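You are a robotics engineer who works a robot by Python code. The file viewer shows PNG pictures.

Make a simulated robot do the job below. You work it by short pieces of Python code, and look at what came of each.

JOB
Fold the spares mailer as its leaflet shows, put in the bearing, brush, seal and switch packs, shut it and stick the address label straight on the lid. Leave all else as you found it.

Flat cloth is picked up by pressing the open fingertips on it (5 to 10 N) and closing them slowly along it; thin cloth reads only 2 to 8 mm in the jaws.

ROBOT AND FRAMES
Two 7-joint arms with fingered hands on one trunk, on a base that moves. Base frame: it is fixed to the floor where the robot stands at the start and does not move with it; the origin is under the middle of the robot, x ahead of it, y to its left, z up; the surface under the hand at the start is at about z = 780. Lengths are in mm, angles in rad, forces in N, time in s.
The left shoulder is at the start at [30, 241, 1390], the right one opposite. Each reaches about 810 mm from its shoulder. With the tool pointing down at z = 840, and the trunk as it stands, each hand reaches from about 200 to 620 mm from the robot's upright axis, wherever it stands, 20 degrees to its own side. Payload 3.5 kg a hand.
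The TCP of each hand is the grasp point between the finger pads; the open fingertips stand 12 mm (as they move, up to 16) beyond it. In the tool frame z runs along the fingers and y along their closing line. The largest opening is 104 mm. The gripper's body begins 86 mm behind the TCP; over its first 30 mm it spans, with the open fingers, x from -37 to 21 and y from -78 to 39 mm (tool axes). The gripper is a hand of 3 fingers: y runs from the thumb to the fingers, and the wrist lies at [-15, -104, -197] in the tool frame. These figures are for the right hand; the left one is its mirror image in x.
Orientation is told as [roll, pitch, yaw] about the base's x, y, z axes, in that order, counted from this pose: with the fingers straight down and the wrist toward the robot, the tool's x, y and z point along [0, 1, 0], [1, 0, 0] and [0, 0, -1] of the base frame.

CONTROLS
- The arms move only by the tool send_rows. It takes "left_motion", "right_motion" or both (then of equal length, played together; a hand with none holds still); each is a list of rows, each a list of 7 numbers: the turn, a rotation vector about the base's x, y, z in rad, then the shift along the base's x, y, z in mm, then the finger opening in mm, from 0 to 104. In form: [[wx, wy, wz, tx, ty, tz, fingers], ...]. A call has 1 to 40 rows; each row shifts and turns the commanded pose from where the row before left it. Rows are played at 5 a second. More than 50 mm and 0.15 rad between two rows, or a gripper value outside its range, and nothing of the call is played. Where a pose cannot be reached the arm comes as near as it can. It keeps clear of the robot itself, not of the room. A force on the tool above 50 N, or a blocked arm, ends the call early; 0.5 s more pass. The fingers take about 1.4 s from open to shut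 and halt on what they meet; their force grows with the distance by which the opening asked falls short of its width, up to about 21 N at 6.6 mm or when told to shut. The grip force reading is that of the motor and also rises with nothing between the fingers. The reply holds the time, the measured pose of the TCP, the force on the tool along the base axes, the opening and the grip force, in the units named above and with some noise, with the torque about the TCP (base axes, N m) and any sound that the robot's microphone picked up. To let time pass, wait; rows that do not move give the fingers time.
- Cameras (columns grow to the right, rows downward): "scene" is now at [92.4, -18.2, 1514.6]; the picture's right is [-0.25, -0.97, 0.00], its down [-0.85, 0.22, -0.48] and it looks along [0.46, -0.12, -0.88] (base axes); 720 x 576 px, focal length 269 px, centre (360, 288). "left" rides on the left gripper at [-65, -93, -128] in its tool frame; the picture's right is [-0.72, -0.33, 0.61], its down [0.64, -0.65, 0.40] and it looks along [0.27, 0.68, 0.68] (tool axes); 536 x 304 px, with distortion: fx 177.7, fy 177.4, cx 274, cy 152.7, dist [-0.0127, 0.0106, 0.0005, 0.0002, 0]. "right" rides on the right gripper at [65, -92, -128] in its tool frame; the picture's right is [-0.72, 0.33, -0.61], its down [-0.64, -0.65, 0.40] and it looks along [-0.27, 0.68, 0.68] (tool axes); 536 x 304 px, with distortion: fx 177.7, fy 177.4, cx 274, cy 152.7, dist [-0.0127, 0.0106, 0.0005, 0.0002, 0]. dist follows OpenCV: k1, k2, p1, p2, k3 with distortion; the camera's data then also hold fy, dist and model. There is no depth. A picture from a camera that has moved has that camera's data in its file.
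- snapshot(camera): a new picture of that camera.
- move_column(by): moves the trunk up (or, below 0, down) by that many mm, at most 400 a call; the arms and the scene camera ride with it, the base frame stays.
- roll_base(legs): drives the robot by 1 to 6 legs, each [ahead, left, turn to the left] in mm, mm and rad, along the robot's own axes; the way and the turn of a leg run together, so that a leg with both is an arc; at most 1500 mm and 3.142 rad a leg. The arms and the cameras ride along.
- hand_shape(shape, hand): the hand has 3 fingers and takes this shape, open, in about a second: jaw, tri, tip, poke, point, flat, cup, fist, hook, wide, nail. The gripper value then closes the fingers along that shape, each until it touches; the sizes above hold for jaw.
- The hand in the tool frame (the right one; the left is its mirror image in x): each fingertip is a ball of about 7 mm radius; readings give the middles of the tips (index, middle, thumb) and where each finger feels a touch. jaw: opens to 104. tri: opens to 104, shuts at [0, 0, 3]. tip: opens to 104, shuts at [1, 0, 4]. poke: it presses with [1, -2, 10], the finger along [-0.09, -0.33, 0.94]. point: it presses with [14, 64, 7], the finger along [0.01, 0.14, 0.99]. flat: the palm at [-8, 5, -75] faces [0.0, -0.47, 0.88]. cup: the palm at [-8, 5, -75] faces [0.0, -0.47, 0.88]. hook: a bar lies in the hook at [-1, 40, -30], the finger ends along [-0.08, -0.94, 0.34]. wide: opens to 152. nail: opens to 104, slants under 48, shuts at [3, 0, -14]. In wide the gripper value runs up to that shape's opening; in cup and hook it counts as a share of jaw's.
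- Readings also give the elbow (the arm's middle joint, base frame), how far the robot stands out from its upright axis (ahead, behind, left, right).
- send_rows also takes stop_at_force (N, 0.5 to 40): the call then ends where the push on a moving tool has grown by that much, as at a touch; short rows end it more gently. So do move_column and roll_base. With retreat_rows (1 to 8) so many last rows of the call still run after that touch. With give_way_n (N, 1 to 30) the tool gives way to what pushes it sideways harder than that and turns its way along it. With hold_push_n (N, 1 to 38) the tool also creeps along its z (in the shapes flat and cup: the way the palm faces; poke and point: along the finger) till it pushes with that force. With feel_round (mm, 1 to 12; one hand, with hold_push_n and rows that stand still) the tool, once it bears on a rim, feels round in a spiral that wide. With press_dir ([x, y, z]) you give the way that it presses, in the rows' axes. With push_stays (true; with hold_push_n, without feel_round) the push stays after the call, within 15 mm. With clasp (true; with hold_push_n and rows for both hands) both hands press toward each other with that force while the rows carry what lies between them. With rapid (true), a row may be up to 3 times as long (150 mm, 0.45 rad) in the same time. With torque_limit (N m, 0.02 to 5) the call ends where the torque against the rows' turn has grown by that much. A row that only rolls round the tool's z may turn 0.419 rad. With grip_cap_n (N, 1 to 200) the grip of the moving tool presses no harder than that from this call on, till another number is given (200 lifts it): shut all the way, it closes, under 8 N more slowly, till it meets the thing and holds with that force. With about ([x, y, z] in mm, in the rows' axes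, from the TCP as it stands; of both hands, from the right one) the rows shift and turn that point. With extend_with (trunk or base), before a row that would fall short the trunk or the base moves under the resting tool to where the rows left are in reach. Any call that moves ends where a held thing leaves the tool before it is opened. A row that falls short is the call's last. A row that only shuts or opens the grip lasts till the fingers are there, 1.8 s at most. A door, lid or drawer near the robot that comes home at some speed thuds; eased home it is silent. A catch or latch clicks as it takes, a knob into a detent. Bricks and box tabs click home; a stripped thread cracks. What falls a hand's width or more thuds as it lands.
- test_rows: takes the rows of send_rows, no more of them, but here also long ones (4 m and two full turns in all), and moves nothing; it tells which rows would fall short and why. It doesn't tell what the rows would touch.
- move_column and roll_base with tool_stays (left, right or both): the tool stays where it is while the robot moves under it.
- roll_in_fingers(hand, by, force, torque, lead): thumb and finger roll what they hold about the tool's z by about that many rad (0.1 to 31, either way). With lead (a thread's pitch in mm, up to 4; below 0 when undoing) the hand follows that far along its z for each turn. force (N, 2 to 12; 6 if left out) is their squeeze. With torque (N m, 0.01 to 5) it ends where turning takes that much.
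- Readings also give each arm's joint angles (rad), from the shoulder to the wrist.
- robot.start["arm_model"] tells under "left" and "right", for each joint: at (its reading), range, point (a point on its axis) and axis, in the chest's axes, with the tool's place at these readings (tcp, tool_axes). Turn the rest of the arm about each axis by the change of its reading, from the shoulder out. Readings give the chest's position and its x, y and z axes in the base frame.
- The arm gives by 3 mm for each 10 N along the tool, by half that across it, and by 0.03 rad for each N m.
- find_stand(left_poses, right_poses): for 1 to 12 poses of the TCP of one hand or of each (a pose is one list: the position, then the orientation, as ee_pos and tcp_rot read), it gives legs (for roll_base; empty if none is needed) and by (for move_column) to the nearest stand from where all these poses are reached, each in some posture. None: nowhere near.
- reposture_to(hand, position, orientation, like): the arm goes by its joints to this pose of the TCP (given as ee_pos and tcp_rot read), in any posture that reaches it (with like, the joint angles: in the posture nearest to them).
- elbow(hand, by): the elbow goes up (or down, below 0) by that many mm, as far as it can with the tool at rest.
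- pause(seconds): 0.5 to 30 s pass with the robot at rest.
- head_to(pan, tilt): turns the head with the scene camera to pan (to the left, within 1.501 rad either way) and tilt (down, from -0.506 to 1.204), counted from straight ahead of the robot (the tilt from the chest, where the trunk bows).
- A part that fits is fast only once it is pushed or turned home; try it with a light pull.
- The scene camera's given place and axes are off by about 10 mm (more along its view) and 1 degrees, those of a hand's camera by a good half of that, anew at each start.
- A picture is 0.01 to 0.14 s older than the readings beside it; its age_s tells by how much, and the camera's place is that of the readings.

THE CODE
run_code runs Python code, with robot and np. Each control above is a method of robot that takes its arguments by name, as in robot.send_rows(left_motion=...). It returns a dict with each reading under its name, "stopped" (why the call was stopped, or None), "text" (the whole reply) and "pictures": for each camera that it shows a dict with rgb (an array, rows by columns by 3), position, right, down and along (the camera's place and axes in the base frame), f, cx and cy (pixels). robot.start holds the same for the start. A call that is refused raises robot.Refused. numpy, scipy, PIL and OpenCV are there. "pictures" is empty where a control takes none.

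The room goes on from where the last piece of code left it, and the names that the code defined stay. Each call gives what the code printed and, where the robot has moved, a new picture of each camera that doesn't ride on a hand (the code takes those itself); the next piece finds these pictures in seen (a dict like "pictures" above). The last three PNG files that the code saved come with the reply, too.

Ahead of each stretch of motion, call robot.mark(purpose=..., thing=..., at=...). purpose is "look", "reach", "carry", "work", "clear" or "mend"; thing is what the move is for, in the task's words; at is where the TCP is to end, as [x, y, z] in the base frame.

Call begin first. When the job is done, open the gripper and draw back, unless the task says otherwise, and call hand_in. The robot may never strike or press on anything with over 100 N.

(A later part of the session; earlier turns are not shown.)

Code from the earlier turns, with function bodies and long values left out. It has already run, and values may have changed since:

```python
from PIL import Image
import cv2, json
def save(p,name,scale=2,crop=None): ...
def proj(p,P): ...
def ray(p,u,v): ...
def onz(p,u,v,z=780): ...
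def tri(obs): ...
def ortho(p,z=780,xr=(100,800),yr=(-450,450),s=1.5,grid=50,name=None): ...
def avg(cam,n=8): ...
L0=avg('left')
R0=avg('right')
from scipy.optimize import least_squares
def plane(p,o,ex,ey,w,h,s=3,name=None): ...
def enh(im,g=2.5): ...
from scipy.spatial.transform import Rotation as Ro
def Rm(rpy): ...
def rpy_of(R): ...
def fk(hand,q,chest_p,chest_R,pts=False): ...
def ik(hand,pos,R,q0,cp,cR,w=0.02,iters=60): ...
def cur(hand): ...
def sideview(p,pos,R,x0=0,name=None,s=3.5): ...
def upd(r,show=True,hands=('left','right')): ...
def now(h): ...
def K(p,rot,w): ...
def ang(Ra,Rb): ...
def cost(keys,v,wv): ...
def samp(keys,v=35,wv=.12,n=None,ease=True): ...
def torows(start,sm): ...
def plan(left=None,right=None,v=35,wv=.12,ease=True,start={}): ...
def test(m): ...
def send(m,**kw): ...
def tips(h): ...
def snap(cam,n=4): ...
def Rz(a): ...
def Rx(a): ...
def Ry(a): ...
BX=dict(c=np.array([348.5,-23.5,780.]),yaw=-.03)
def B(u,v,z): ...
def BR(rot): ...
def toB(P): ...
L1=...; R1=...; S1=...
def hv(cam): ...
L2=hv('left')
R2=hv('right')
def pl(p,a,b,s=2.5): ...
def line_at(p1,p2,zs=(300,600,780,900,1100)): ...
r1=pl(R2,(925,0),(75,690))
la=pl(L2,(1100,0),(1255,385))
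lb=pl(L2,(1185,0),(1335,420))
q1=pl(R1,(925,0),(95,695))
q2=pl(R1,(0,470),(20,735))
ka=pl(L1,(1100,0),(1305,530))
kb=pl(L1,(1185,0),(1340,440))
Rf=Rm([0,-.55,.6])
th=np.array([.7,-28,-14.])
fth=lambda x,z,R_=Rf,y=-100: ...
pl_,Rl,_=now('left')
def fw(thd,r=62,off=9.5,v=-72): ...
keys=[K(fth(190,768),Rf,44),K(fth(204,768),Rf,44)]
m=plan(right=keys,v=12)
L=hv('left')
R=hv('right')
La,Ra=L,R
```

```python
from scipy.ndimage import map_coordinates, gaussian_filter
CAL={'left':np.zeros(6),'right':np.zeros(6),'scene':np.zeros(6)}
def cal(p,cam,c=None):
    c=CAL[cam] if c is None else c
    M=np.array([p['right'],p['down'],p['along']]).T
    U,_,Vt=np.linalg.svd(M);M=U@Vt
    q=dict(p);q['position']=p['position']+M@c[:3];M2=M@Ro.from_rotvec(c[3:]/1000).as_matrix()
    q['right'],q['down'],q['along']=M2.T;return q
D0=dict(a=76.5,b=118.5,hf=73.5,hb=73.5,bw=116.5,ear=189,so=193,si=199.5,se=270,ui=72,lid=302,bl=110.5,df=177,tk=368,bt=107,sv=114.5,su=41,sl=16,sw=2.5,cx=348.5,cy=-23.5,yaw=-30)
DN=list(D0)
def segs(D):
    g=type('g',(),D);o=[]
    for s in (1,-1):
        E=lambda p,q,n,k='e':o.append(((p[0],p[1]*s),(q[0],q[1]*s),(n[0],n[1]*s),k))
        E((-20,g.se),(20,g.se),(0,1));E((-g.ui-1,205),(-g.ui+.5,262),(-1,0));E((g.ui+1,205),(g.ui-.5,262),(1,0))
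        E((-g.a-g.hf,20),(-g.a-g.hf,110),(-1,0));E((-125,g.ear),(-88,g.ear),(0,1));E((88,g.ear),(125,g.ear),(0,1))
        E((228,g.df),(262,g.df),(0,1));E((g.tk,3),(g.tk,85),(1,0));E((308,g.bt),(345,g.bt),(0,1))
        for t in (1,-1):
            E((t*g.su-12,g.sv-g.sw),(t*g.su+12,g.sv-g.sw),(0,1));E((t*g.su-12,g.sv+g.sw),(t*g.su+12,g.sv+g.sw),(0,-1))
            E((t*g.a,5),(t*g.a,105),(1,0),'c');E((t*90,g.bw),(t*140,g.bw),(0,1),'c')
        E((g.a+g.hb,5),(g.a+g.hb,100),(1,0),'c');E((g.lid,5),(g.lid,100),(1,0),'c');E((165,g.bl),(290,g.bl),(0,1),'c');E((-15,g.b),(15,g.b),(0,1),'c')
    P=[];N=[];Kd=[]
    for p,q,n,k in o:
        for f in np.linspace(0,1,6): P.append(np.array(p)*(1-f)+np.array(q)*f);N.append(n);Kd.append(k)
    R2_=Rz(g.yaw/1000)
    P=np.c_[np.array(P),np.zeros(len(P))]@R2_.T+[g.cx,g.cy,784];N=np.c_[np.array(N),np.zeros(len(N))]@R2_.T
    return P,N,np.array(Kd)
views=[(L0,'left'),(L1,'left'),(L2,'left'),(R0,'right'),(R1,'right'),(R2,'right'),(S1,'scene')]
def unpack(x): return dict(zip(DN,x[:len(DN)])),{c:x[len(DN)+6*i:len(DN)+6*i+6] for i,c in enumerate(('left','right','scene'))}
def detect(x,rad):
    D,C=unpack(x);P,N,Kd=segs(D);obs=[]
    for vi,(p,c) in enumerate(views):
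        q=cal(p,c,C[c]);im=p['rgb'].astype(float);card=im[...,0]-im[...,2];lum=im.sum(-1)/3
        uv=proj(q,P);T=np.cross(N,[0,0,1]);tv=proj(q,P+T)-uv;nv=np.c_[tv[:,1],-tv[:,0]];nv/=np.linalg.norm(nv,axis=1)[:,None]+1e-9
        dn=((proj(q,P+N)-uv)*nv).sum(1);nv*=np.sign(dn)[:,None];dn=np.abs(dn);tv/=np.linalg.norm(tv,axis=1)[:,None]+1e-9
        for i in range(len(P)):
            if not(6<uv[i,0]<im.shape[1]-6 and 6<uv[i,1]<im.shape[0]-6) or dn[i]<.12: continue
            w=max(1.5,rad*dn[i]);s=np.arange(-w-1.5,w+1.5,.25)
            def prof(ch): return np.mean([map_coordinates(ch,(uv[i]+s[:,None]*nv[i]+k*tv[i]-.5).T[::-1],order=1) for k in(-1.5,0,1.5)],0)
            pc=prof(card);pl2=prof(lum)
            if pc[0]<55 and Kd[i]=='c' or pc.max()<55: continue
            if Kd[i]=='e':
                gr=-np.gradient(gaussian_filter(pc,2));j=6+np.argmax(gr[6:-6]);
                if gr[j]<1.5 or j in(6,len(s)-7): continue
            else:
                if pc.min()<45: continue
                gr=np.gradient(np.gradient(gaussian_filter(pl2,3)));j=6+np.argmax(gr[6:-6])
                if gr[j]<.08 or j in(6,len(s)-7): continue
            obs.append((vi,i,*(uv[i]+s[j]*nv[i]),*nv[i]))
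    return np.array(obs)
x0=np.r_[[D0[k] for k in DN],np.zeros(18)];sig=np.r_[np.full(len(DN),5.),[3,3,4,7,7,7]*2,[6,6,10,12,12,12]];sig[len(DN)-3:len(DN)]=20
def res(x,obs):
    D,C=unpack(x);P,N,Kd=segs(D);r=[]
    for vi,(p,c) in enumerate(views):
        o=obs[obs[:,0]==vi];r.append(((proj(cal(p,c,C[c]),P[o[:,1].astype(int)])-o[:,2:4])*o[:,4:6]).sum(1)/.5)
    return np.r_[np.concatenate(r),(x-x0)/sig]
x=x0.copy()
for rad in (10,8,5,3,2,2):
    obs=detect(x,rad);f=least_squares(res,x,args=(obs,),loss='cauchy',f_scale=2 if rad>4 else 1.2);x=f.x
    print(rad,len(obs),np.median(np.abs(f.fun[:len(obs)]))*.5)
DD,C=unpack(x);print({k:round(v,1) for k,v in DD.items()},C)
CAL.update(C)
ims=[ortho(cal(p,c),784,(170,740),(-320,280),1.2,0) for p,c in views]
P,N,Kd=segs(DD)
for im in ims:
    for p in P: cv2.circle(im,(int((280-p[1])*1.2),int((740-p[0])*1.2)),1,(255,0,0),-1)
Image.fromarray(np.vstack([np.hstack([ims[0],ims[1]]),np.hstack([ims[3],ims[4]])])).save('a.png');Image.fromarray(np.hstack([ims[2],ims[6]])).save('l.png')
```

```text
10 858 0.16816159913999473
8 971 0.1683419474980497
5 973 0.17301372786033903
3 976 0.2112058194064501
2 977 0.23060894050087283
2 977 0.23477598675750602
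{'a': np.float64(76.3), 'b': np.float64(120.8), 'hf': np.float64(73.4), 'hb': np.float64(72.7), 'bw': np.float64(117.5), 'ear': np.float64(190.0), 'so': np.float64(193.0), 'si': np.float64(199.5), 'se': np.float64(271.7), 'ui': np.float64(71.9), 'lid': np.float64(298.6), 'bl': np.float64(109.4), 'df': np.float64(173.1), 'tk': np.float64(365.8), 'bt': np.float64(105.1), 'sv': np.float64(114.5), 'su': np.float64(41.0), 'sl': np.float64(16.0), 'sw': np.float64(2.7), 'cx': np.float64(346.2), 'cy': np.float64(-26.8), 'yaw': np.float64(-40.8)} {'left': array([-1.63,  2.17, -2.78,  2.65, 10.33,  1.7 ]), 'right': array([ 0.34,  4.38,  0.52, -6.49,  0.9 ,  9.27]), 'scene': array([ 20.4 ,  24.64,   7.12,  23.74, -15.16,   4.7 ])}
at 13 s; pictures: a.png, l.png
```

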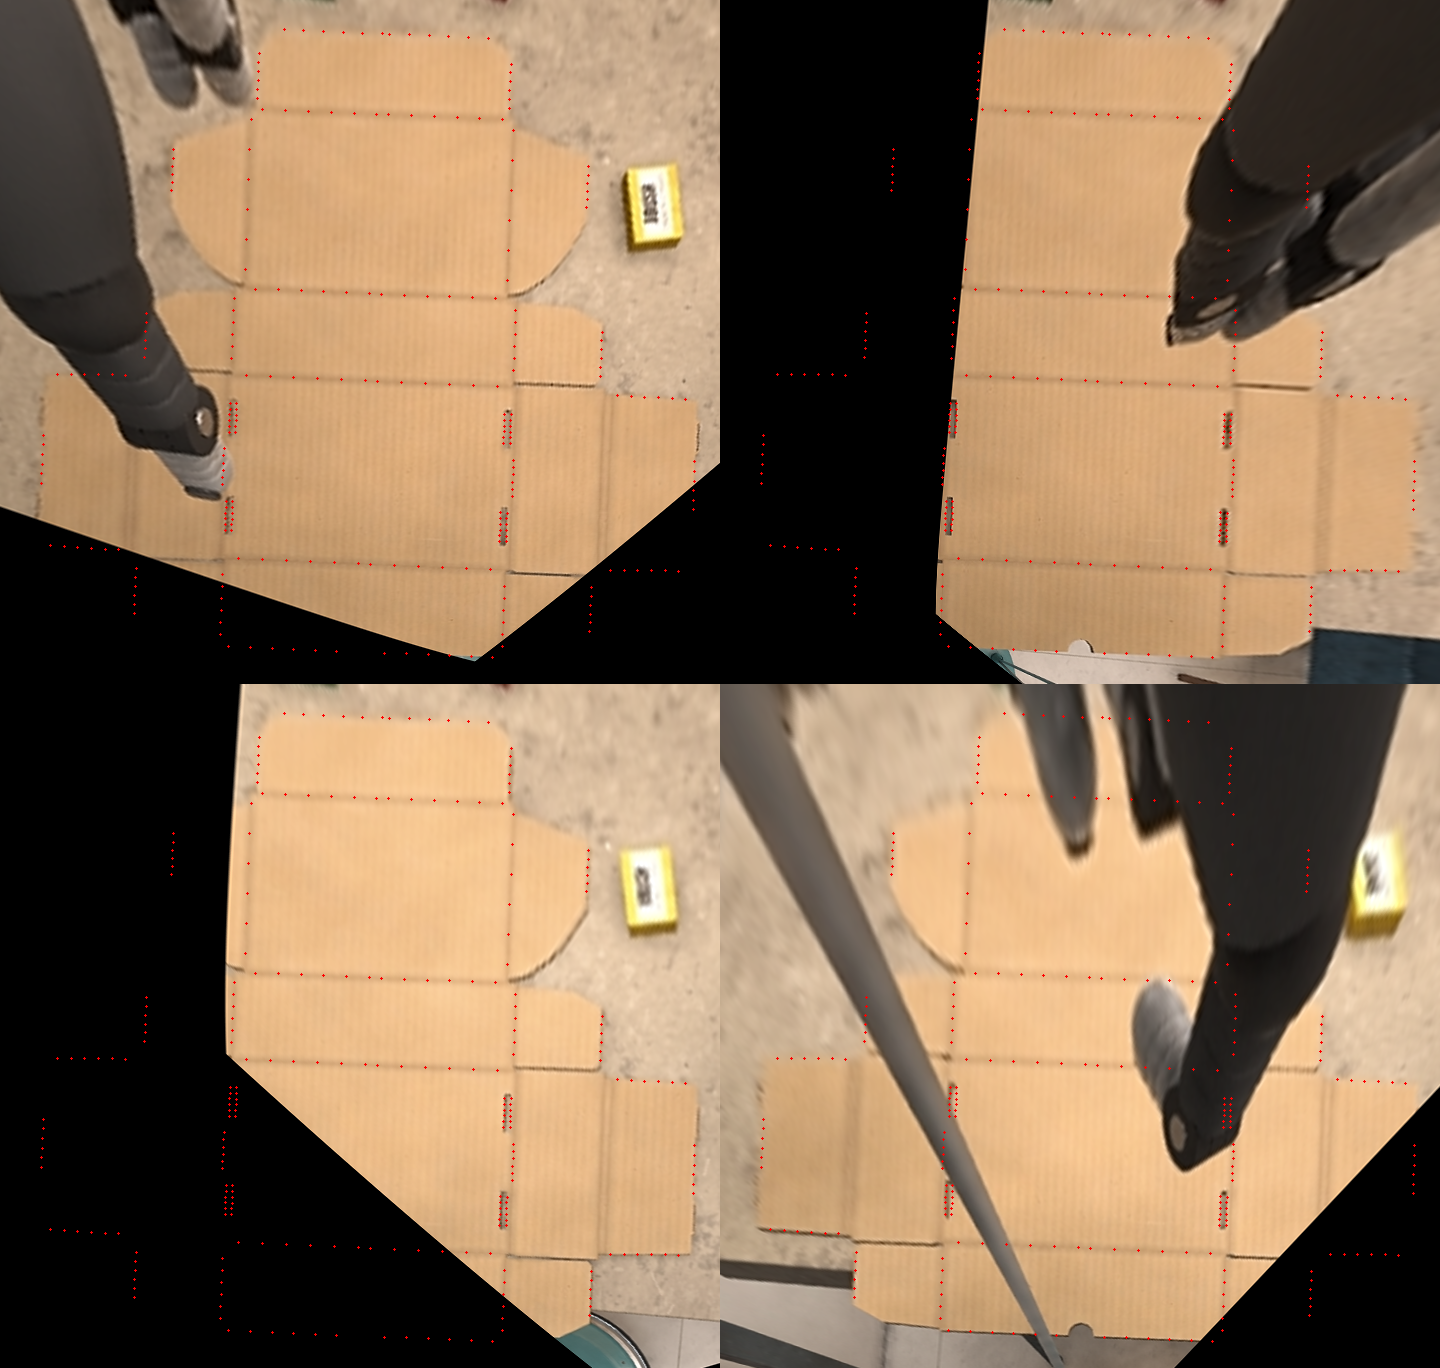

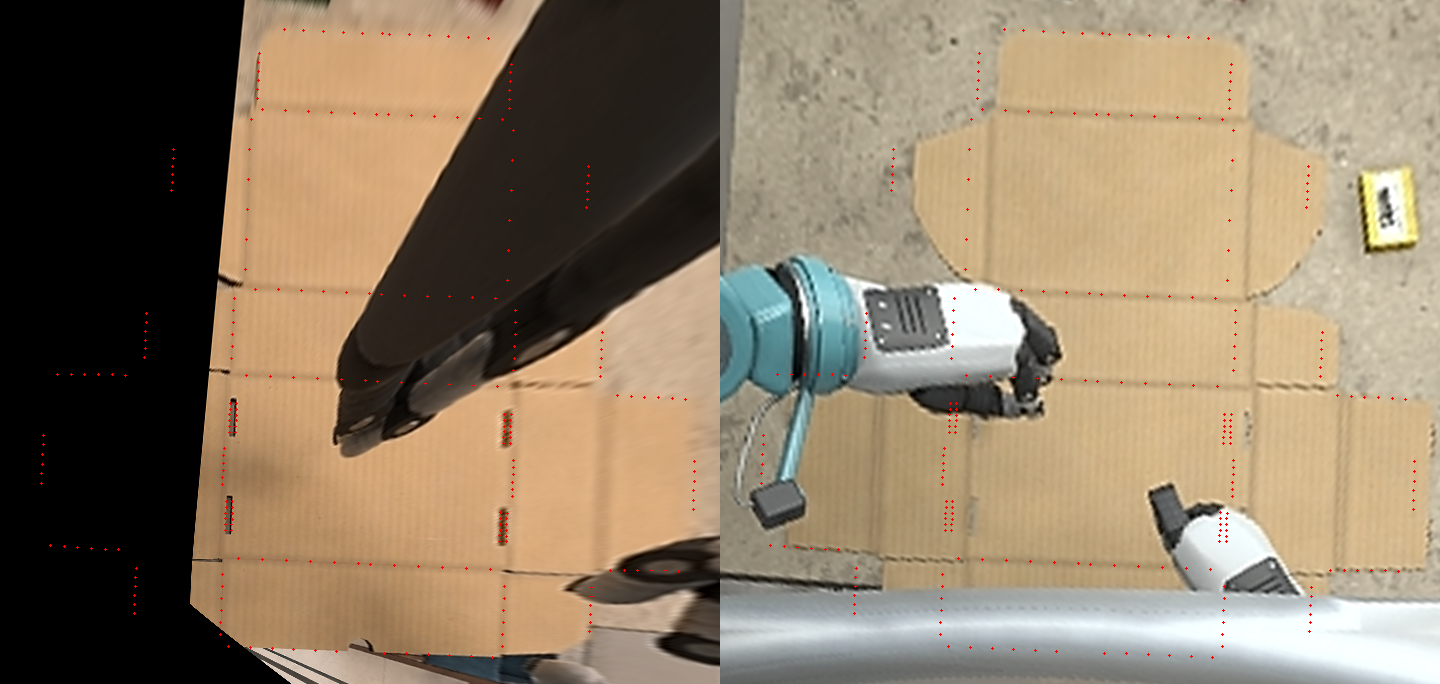

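```python
M=np.array([S1['right'],S1['down'],S1['along']]).T
x[-6:]=np.r_[M.T@np.array([-3,6,0]),0,0,0]
for rad in (4,4,3,3,2,2):
    obs=detect(x,rad);f=least_squares(res,x,args=(obs,),loss='cauchy',f_scale=1.2);x=f.x
DD,C=unpack(x);print({k:round(float(v),1) for k,v in DD.items()},C);CAL.update(C)
print([ (obs[:,0]==i).sum() for i in range(7)])
# folded model: panel polygons in flat (u,v); hinge chain
A0=dict(fw=0,bw=0,lid=0,tk=0,**{k+s:0 for k in('fe','be','so','sp','si','df') for s in 'LR'})
def panels(A):
    def H(p,ax,deg):
        R_=Ro.from_rotvec(np.array(ax,float)*np.radians(deg)).as_matrix();p=np.array([p[0],p[1],1.5]);T=np.eye(4);T[:3,:3]=R_;T[:3,3]=p-R_@p;return T
    a,b=76.3,120.5;o={}
    I=np.eye(4);Tf=H((-a,0),(0,1,0),A['fw']);Tb=H((a,0),(0,-1,0),A['bw']);Tl=Tb@H((149.2,0),(0,-1,0),A['lid']);Tt=Tl@H((299,0),(0,-1,0),A['tk'])
    o['base']=(I,[(-a,-b),(-a,b),(a,b),(a,-b)])
    o['fw']=(Tf,[(-a,-117.5),(-149.7,-117.5),(-149.7,-10),(-139.7,0),(-149.7,10),(-149.7,117.5),(-a,117.5)])
    o['bw']=(Tb,[(a,-117.5),(149.2,-117.5),(149.2,117.5),(a,117.5)])
    o['lid']=(Tl,[(149.2,-109.4),(299,-109.4),(299,109.4),(149.2,109.4)])
    o['tk']=(Tt,[(299,-105.5),(350,-105.5),(366,-91),(366,91),(350,105.5),(299,105.5)])
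    for n,s in(('L',1),('R',-1)):
        m=lambda L_:[(u,v*s) for u,v in L_]
        ear=[(79.5,117.5),(79.5,190),(132,190),(145,165),(147,117.5)]
        o['fe'+n]=(Tf@H((0,117.5*s),(s,0,0),A['fe'+n]),m([(-u,v) for u,v in ear]))
        o['be'+n]=(Tb@H((0,117.5*s),(s,0,0),A['be'+n]),m(ear))
        T1=H((0,b*s),(s,0,0),A['so'+n]);T2=T1@H((0,194.5*s),(s,0,0),A['sp'+n]);T3=T2@H((0,200.7*s),(s,0,0),A['si'+n])
        o['so'+n]=(T1,m([(-77.5,b),(-77.5,194.5),(77.5,194.5),(77.5,b)]))
        o['sp'+n]=(T2,m([(-73.5,194.5),(-73.5,200.7),(73.5,200.7),(73.5,194.5)]))
        o['si'+n]=(T3,m([(-73.5,200.7),(-70.5,271.7),(70.5,271.7),(73.5,200.7)]))
        o['df'+n]=(Tl@H((0,109.4*s),(s,0,0),A['df'+n]),m([(150.5,109.4),(153,122),(165,139),(187,157),(213,173.1),(272,173.1),(292,109.4)]))
        for t in(1,-1): o['slot'+n+str(t)]=(I,m([(t*25,111.8),(t*57,111.8),(t*57,117.2),(t*25,117.2)]))
    return o
def PP(A,name,u,v,h=1.5,bx=None):
    bx=bx or BX;T=panels(A)[name][0];return bx['c']+Rz(bx['yaw'])@(T@np.array([u,v,h,1]))[:3]
def wire(A,bx=None,h=3):
    bx=bx or BX;return {k:bx['c']+(np.array([[u,v,h,1] for u,v in P])@T.T)[:,:3]@Rz(bx['yaw']).T for k,(T,P) in panels(A).items()}
def over(p,cam,A,name=None,s=2.5,crop=None,bx=None,h=3):
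    q=cal(p,cam);im=p['rgb'];c0=(0,0)
    if crop: im=im[crop[1]:crop[3],crop[0]:crop[2]];c0=crop[:2]
    im=cv2.resize(im,None,fx=s,fy=s,interpolation=cv2.INTER_CUBIC)
    for k,W in wire(A,bx,h).items():
        for a_,b_ in zip(W,np.roll(W,-1,0)):
            n=max(2,int(np.linalg.norm(b_-a_)/5));uv=(proj(q,a_+np.linspace(0,1,n)[:,None]*(b_-a_))-c0)*s
            for u,v in uv:
                if abs(u)<5000 and abs(v)<5000: cv2.circle(im,(int(u),int(v)),1,(255,0,0) if k[:2] not in('fe','be','df','si') else (0,60,255),-1)
    if name: Image.fromarray(im).save(name)
    return im
BX=dict(c=np.array([DD['cx'],DD['cy'],781.]),yaw=DD['yaw']/1000)
a=over(L0,'left',A0,s=2.5);b=over(S1,'scene',A0,s=4,crop=(180,200,515,390));Image.fromarray(np.vstack([a,b])).save('a.png')
Sa=snap('scene');ortho(cal(Sa,'scene'),784,(200,800),(-380,320),2,50,'s.png')
```

```text
{'a': 76.4, 'b': 120.8, 'hf': 73.4, 'hb': 72.8, 'bw': 117.5, 'ear': 190.0, 'so': 193.0, 'si': 199.5, 'se': 271.7, 'ui': 71.9, 'lid': 298.7, 'bl': 109.4, 'df': 173.3, 'tk': 365.6, 'bt': 105.0, 'sv': 114.5, 'su': 41.0, 'sl': 16.0, 'sw': 2.7, 'cx': 346.2, 'cy': -26.9, 'yaw': -40.7} {'left': array([-1.62,  2.08, -2.76,  2.55, 10.37,  1.68]), 'right': array([ 0.33,  4.43,  0.48, -6.47,  0.97,  9.32]), 'scene': array([-7.71,  7.93, -6.96,  0.72, -0.49,  3.7 ])}
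[np.int64(188), np.int64(155), np.int64(152), np.int64(147), np.int64(141), np.int64(103), np.int64(168)]
at 13 s; pictures: a.png, s.png
```

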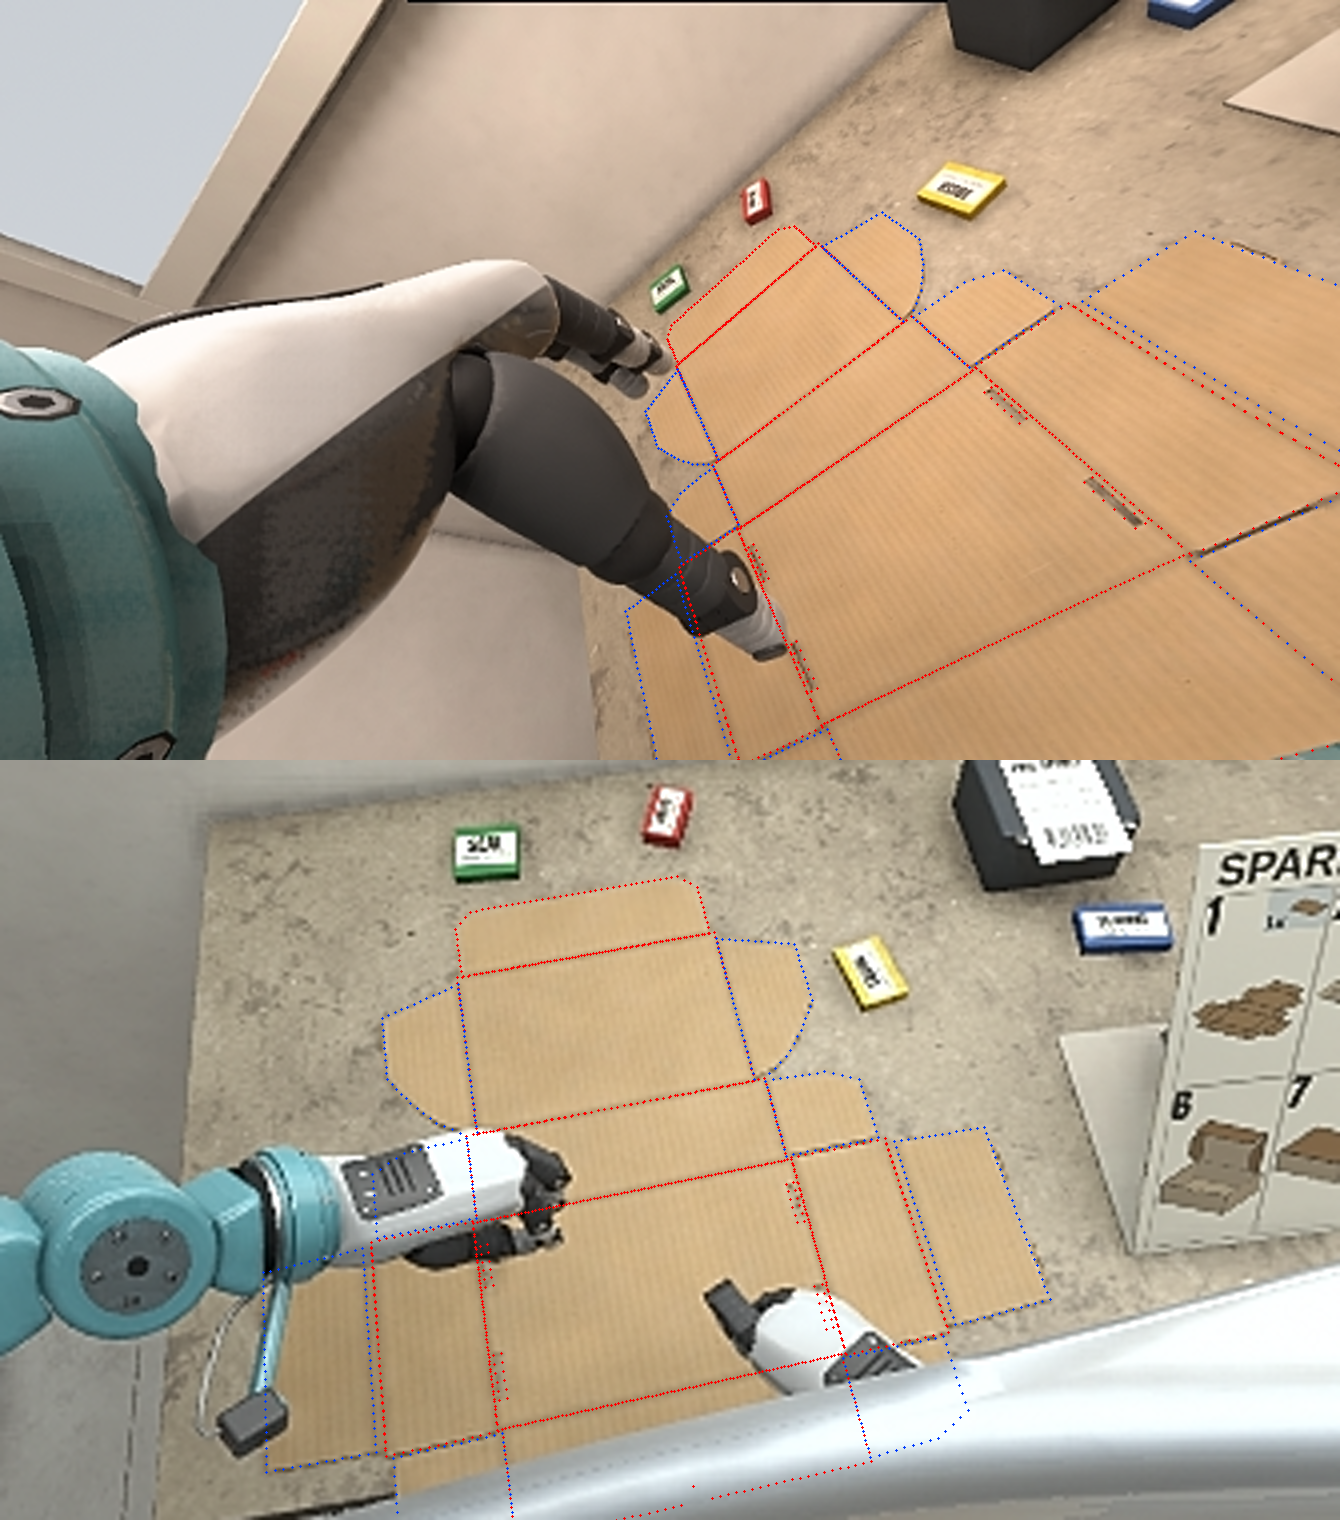

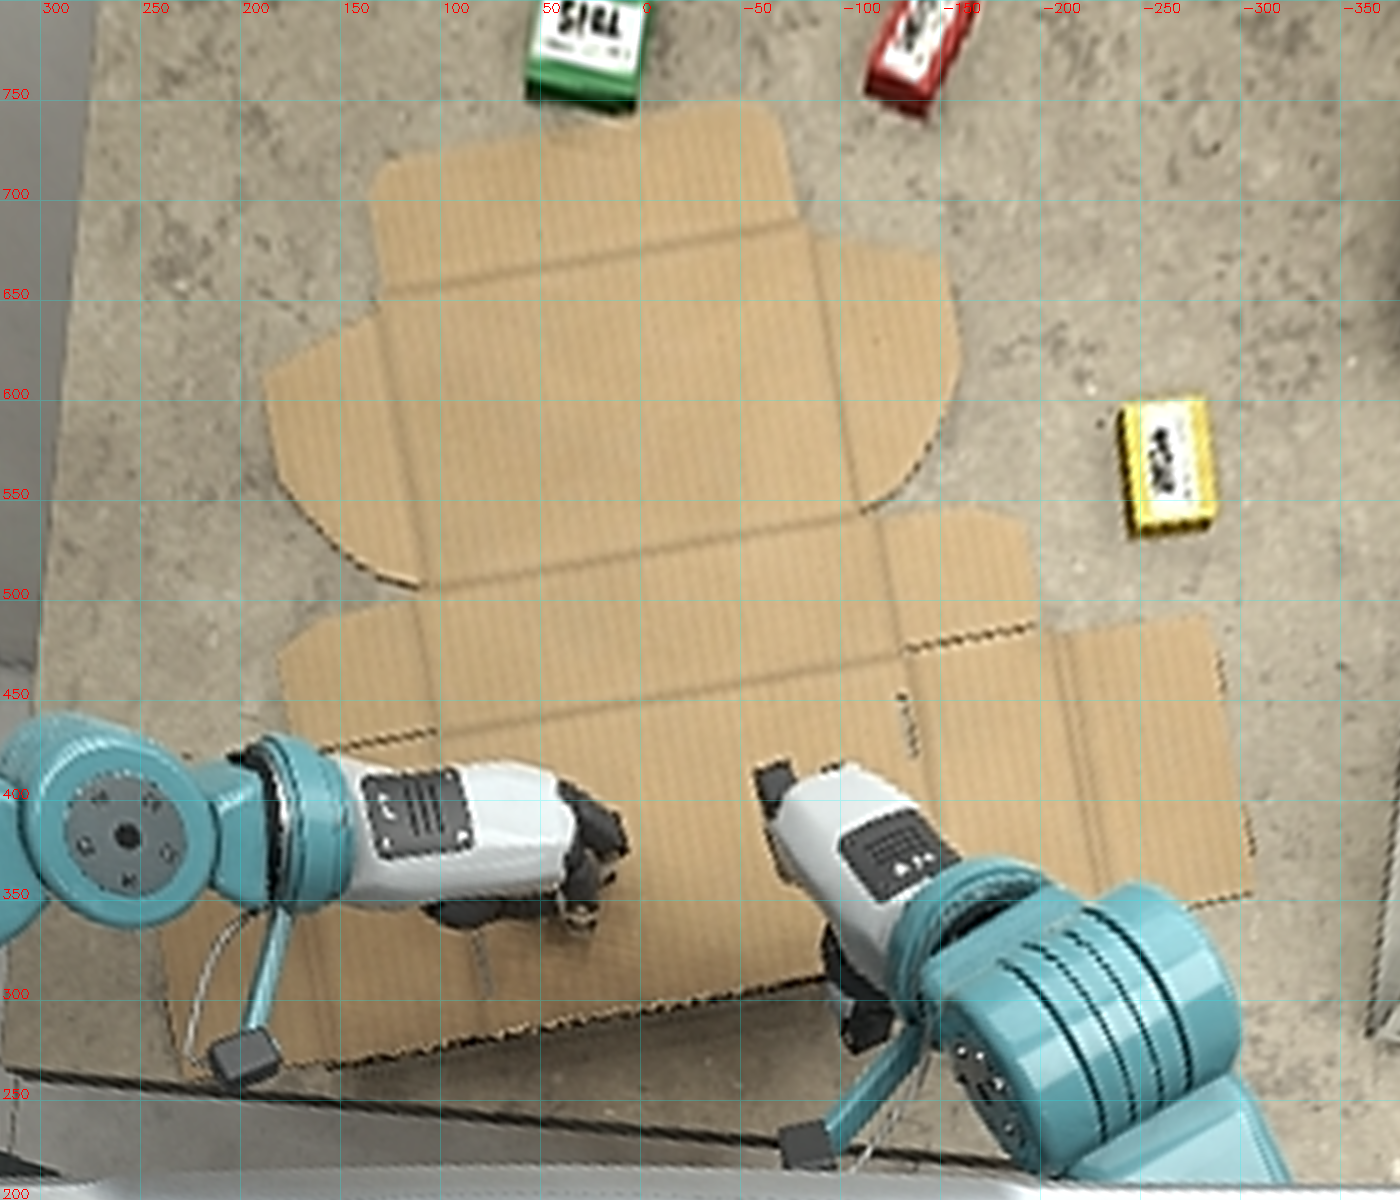

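```python
from matplotlib.path import Path as _P
```

```text
Traceback (most recent call last):
  File "code20", line 2, in <module>
    from matplotlib.path import Path as _P
ModuleNotFoundError: No module named 'matplotlib'
at 13 s; pictures: none, as the robot has not moved
```

```python
_pn=panels(A0);SMP={}
for k,(T,Pg) in _pn.items():
    Pg=np.array(Pg,float);pts=[];tg=[]
    for a_,b_ in zip(Pg,np.roll(Pg,-1,0)):
        Ln=np.linalg.norm(b_-a_)
        if Ln<14: continue
        n=max(2,int(Ln/9))
        for f_ in (np.arange(n)+.5)/n: pts.append(a_+f_*(b_-a_));tg.append((b_-a_)/Ln)
    SMP[k]=(np.array(pts),np.array(tg))
def mpts(A,bx,h=2.2):
    pn=panels(A);Rb=Rz(bx['yaw']);P=[];Tn=[];nm=[]
    for k,(T,Pg) in pn.items():
        p,t=SMP[k];hh=3 if k[:4] in('slot','base') else h
        P.append(bx['c']+(np.c_[p,np.full(len(p),hh),np.ones(len(p))]@T.T)[:,:3]@Rb.T);Tn.append(np.c_[t,np.zeros(len(t))]@T[:3,:3].T@Rb.T);nm+=[k]*len(p)
    return np.vstack(P),np.vstack(Tn),np.array(nm)
def visible(A,bx,cam,P,nm):
    vis=np.ones(len(P),bool);Rb=Rz(bx['yaw'])
    for k,(T,Pg) in panels(A).items():
        if k[:4]=='slot': continue
        Ti=np.linalg.inv(T);loc=lambda X:(np.c_[(X-bx['c'])@Rb,np.ones(len(X))]@Ti.T)[:,:3]-[0,0,1.5]
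        c=loc(cam[None])[0];q=loc(P);t=c[2]/(c[2]-q[:,2]+1e-9);X=c+t[:,None]*(q-c)
        cand=np.where((t>0)&((1-t)*np.linalg.norm(q-c,axis=1)>6)&(np.abs(q[:,2])>2.2)&(nm!=k))[0];cn=np.array(Pg,np.float32)
        for i in cand:
            if cv2.pointPolygonTest(cn,(float(X[i,0]),float(X[i,1])),False)>0: vis[i]=False
    return vis
def fit(vs,A,free,bx=None,rads=(8,6,4,3,2,2),pose=True,skip=()):
    bx=dict(bx or BX);A=dict(A)
    def mk(x):
        b2=dict(c=np.array([x[0],x[1],781.]),yaw=x[2]/200);A2=dict(A);A2.update(zip(free,x[3:]));return A2,b2
    x=np.r_[bx['c'][:2],bx['yaw']*200,[A[k] for k in free]].astype(float);x0=x.copy();sg=np.r_[[20 if pose else .01]*3,[15]*len(free)]
    qs=[cal(p,c) for p,c in vs]
    for rad in rads:
        A2,b2=mk(x);P,Tn,nm=mpts(A2,b2);OB=[]
        for q in qs:
            im=q['rgb'].astype(float);lum=np.log(im.sum(-1)/3+15);chroma=(im[...,0]-im[...,2])/(im.sum(-1)/3+15)
            uv=proj(q,P);tv=proj(q,P+Tn)-uv;tv/=np.linalg.norm(tv,axis=1)[:,None]+1e-9;nv=np.c_[tv[:,1],-tv[:,0]]
            ok=visible(A2,b2,q['position'],P,nm)&(uv[:,0]>5)&(uv[:,0]<im.shape[1]-5)&(uv[:,1]>5)&(uv[:,1]<im.shape[0]-5)&~np.isin(nm,skip);o=[]
            for i in np.where(ok)[0]:
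                w=np.clip(rad*q['f']/((P[i]-q['position'])@q['along']),1.5,14);s=np.arange(-w-1.5,w+1.5,.25)
                co=np.stack([(uv[i]+s[:,None]*nv[i]+k*tv[i]-.5).T[::-1] for k in(-1.5,0,1.5)],1)
                pc=map_coordinates(chroma,co,order=1).mean(0);pl2=map_coordinates(lum,co,order=1).mean(0)
                if pc.max()<.38 or pl2.min()<3.9 and pc.min()<.2 and nm[i][:4]!='slot' and min(pl2[0],pl2[-1])<4.2: continue
                g1=np.gradient(gaussian_filter(pc,2.5));sm=gaussian_filter(pl2,2.5)
                sc=2.5*np.abs(g1)+.6*np.abs(np.gradient(sm))+5*np.clip(np.gradient(np.gradient(sm)),0,9)
                j=6+np.argmax(sc[6:-6])
                if sc[j]<.006 or j in(6,len(s)-7): continue
                o.append((i,*(uv[i]+s[j]*nv[i]),*nv[i],max(.6,1.2*q['f']/((P[i]-q['position'])@q['along']))))
            OB.append(np.array(o).reshape(-1,6))
        def rs(x):
            P,_,_=mpts(*mk(x))
            return np.r_[np.concatenate([((proj(q,P[o[:,0].astype(int)])-o[:,1:3])*o[:,3:5]).sum(1)/o[:,5] for q,o in zip(qs,OB)]),(x-x0)/sg]
        f=least_squares(rs,x,loss='cauchy',f_scale=max(1,rad/3),diff_step=None,max_nfev=20);x=f.x
    A2,b2=mk(x);print('fit',b2['c'],round(b2['yaw'],4),{k:round(float(A2[k]),1) for k in free},[len(o) for o in OB],round(float(np.median(np.abs(f.fun))),2))
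    return A2,b2
def show(vs,A,bx=None,name='a.png',crop=(170,150,530,410)):
    ims=[]
    for p,c in vs:
        im=over(p,c,A,s=1340/(crop[2]-crop[0]) if c=='scene' else 2.5,crop=crop if c=='scene' else None,bx=bx,h=2)
        Image.fromarray(im).save(c+'.png')
VS=[(La,'left'),(Ra,'right'),(Sa,'scene')]
AA=dict(A0,fw=88);AA,BX=fit(VS,AA,['fw'],dict(c=np.array([373,-25,781.]),yaw=.17));show(VS,AA)
print(toB(tips('left')),toB(tips('right')))
```

```text
fit [376.03 -27.93 781.  ] 0.1775 {'fw': 86.9} [299, 296, 480] 0.77
[[-29.41  62.83   8.97]
 [-11.25  59.54  10.17]
 [-21.12  62.84  12.13]] [[ -42.85  -34.37   65.66]
 [ -75.29  -52.67   98.21]
 [-100.23  -47.42   63.08]]
at 13 s; pictures: left.png, right.png, scene.png
```

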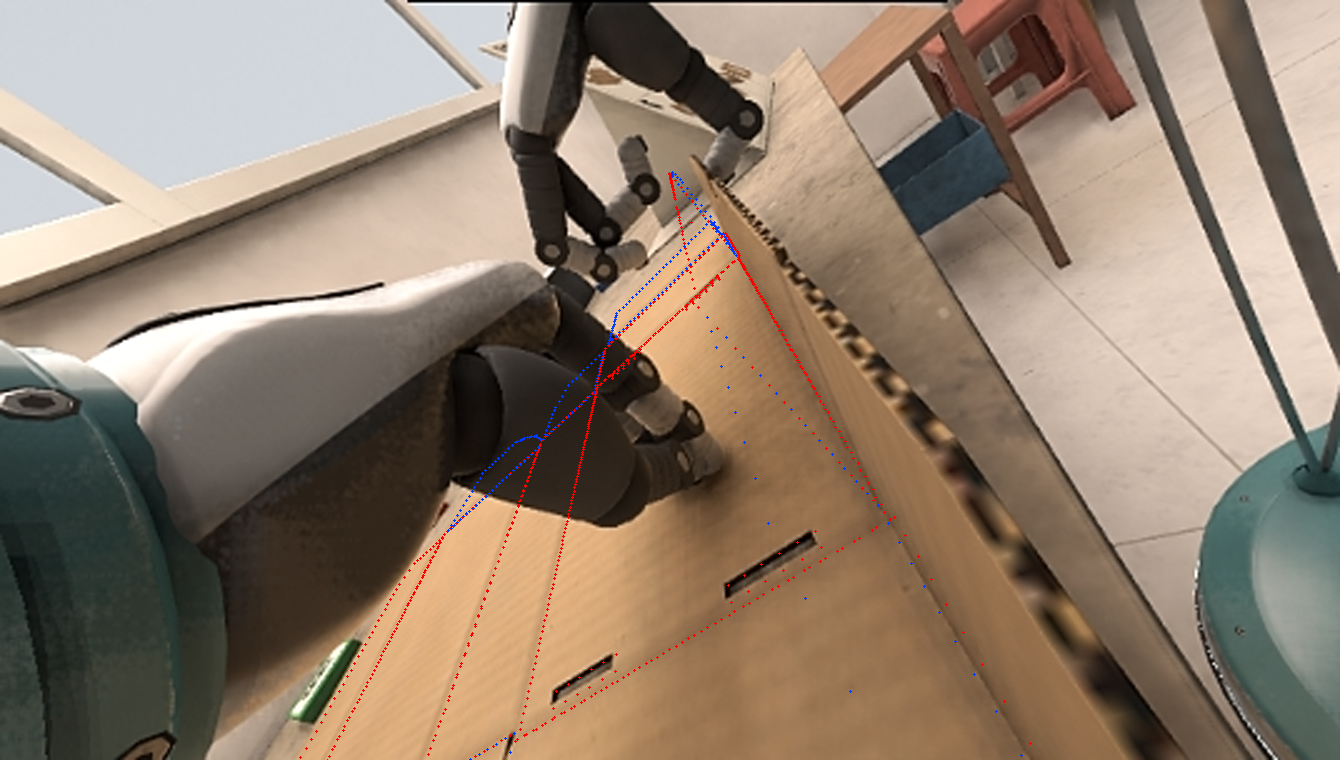

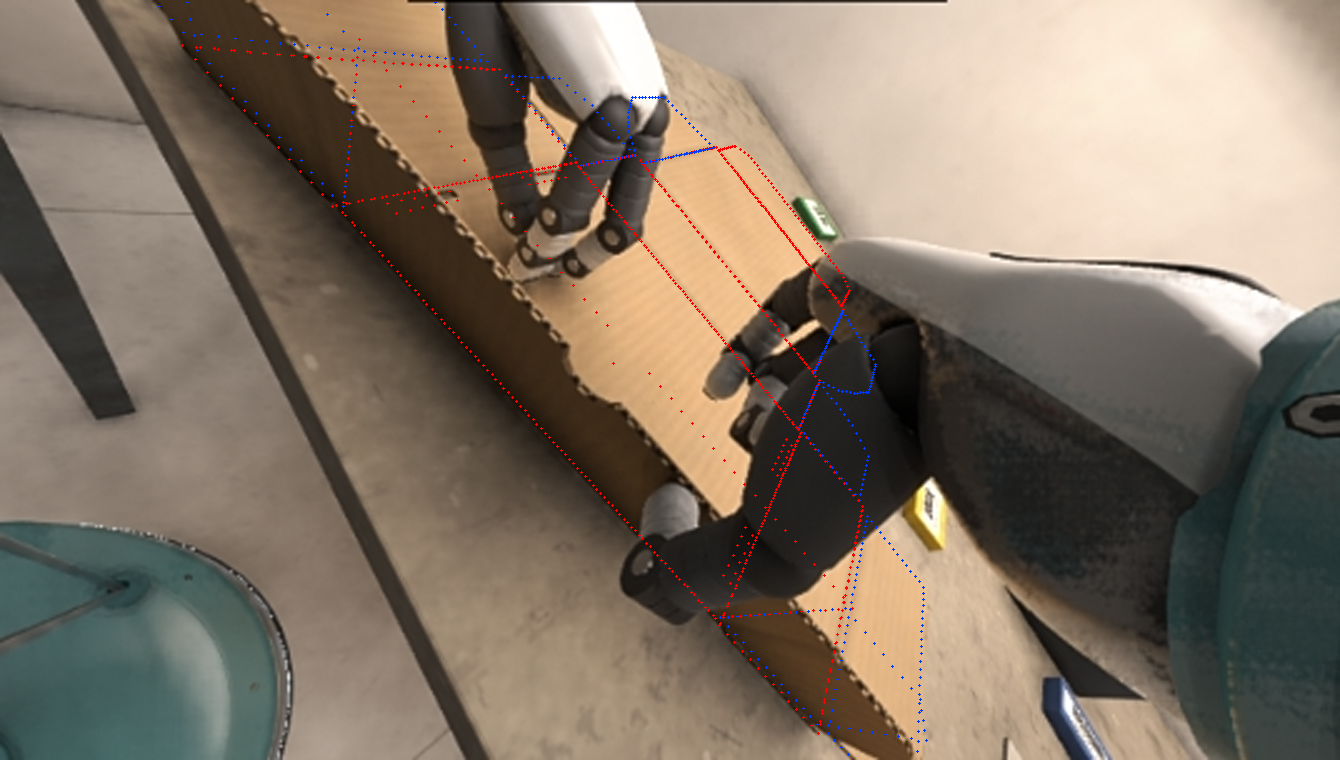

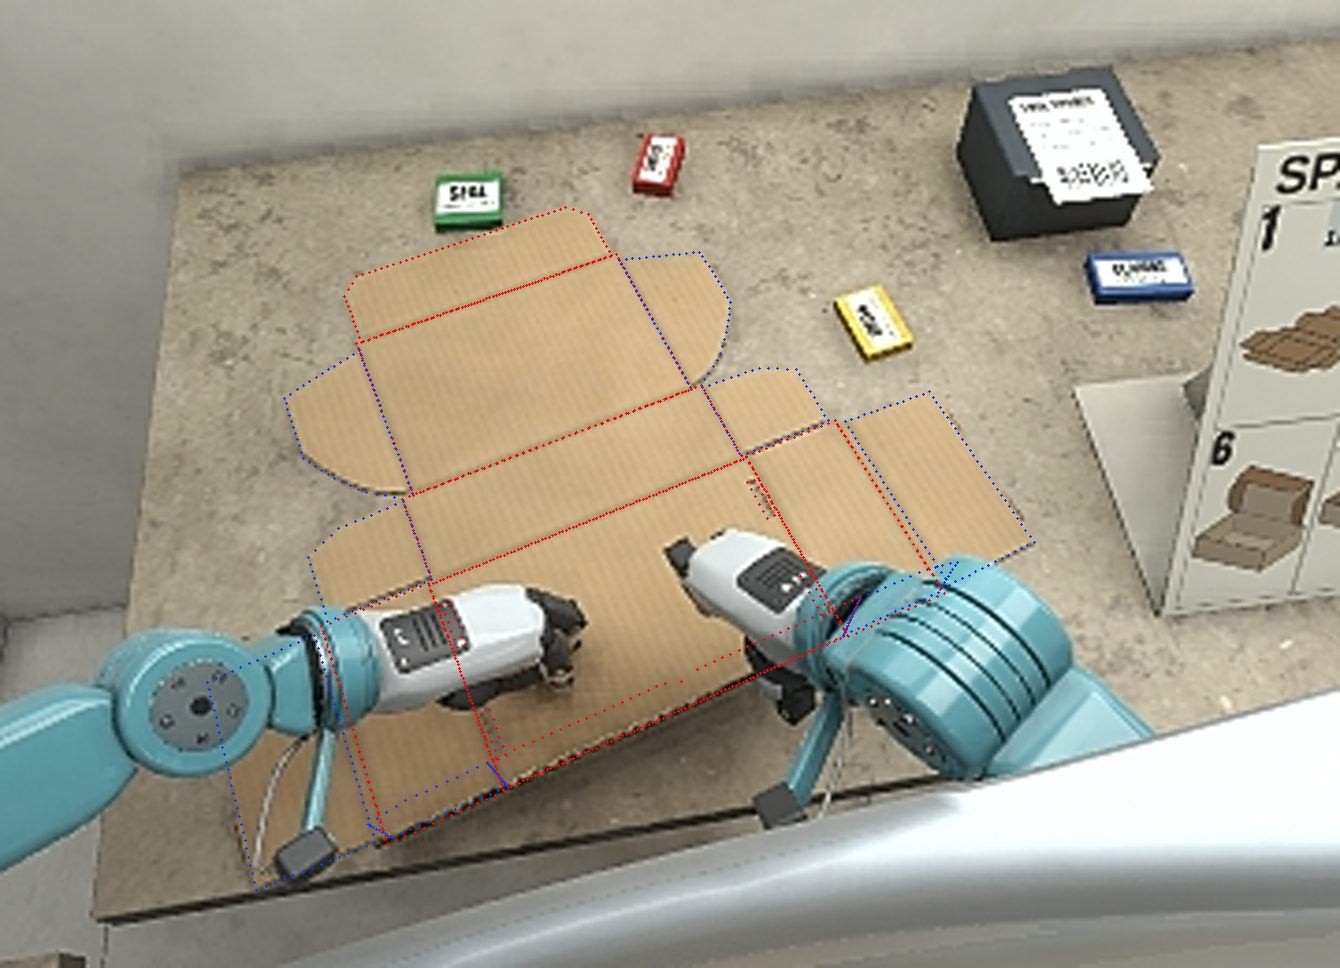

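```python
robot.mark(purpose='work',thing='mailer base, hold it down',at=[342,31,792])
upd(robot.send_rows(left_motion=[[0,0,0,0,0,0,0]]*4,hold_push_n=25,press_dir=[0,0,-1],push_stays=True))
R_=now('right')[1]
keys=[K(fw(a,r=r,v=-45)-R_@th,R_,44) for a,r in((90,63),(105,61),(119,60))]
robot.mark(purpose='work',thing='front wall of the mailer',at=[float(x) for x in keys[-1][0]])
m=plan(right=keys,v=9);m['right_motion']+=[[0,0,0,0,0,0,44]]*3
send(m);print(toB(tips('right')),toB(tips('left')))
def look(): 
    global VS
    VS=[(hv('left'),'left'),(hv('right'),'right'),(snap('scene'),'scene')];return VS
look();AA,BX=fit(VS,dict(AA,fw=115),['fw']);show(VS,AA)
```

```text
t 13.6 stopped: None
  left [342.3, 30.6, 792.6] [0.008, -0.363, -1.329] F [0.2, 4.5, 24.8] T [-0.05, 0.0, -0.01] w 0.1 g 21.0
  right [312.9, -81.6, 831.1] [0.003, -0.051, 0.396] F [-3.4, -0.8, 1.0] T [0.0, -0.04, -0.03] w 44.7 g 0.0
  > left_mean force: [0.4, 3.86, 22.88]
  > right_mean force: [-3.09, -0.47, 0.45]
  > right_touch: [-, -, [-0.3, -24.6, -16.5]]
  > left joints allow a turn about the tool's z of: [4.189, 0.0]
t 15.7 stopped: None
  left [342.4, 30.6, 792.5] [0.006, -0.364, -1.33] F [1.0, 3.5, 23.7] T [-0.07, 0.09, -0.12] w 0.1 g 20.9
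  right [354.4, -73.6, 828.6] [0.004, -0.047, 0.394] F [-6.2, -3.1, 1.9] T [0.01, 0.02, 0.02] w 44.9 g 0.0
  > left_mean force: [0.68, 3.79, 24.9]
  > left_touch: [-, -, [-19.1, -24.5, -67.4]]
  > right_mean force: [-6.0, -2.46, 2.04]
  > right_touch: [-, -, [-2.0, -24.5, -5.7]]
  > right joints allow a turn about the tool's z of: [0.349, -4.189]
[[ -0.91 -33.6   63.1 ]
 [-33.32 -51.83  95.73]
 [-60.35 -47.19  61.13]] [[-29.32  62.81   8.69]
 [-11.17  59.48   9.87]
 [-21.02  62.82  11.83]]
fit [376.4  -27.99 781.  ] 0.177 {'fw': 113.5} [271, 328, 424] 0.65
at 16 s; pictures: scene, left.png, right.png, scene.png
```

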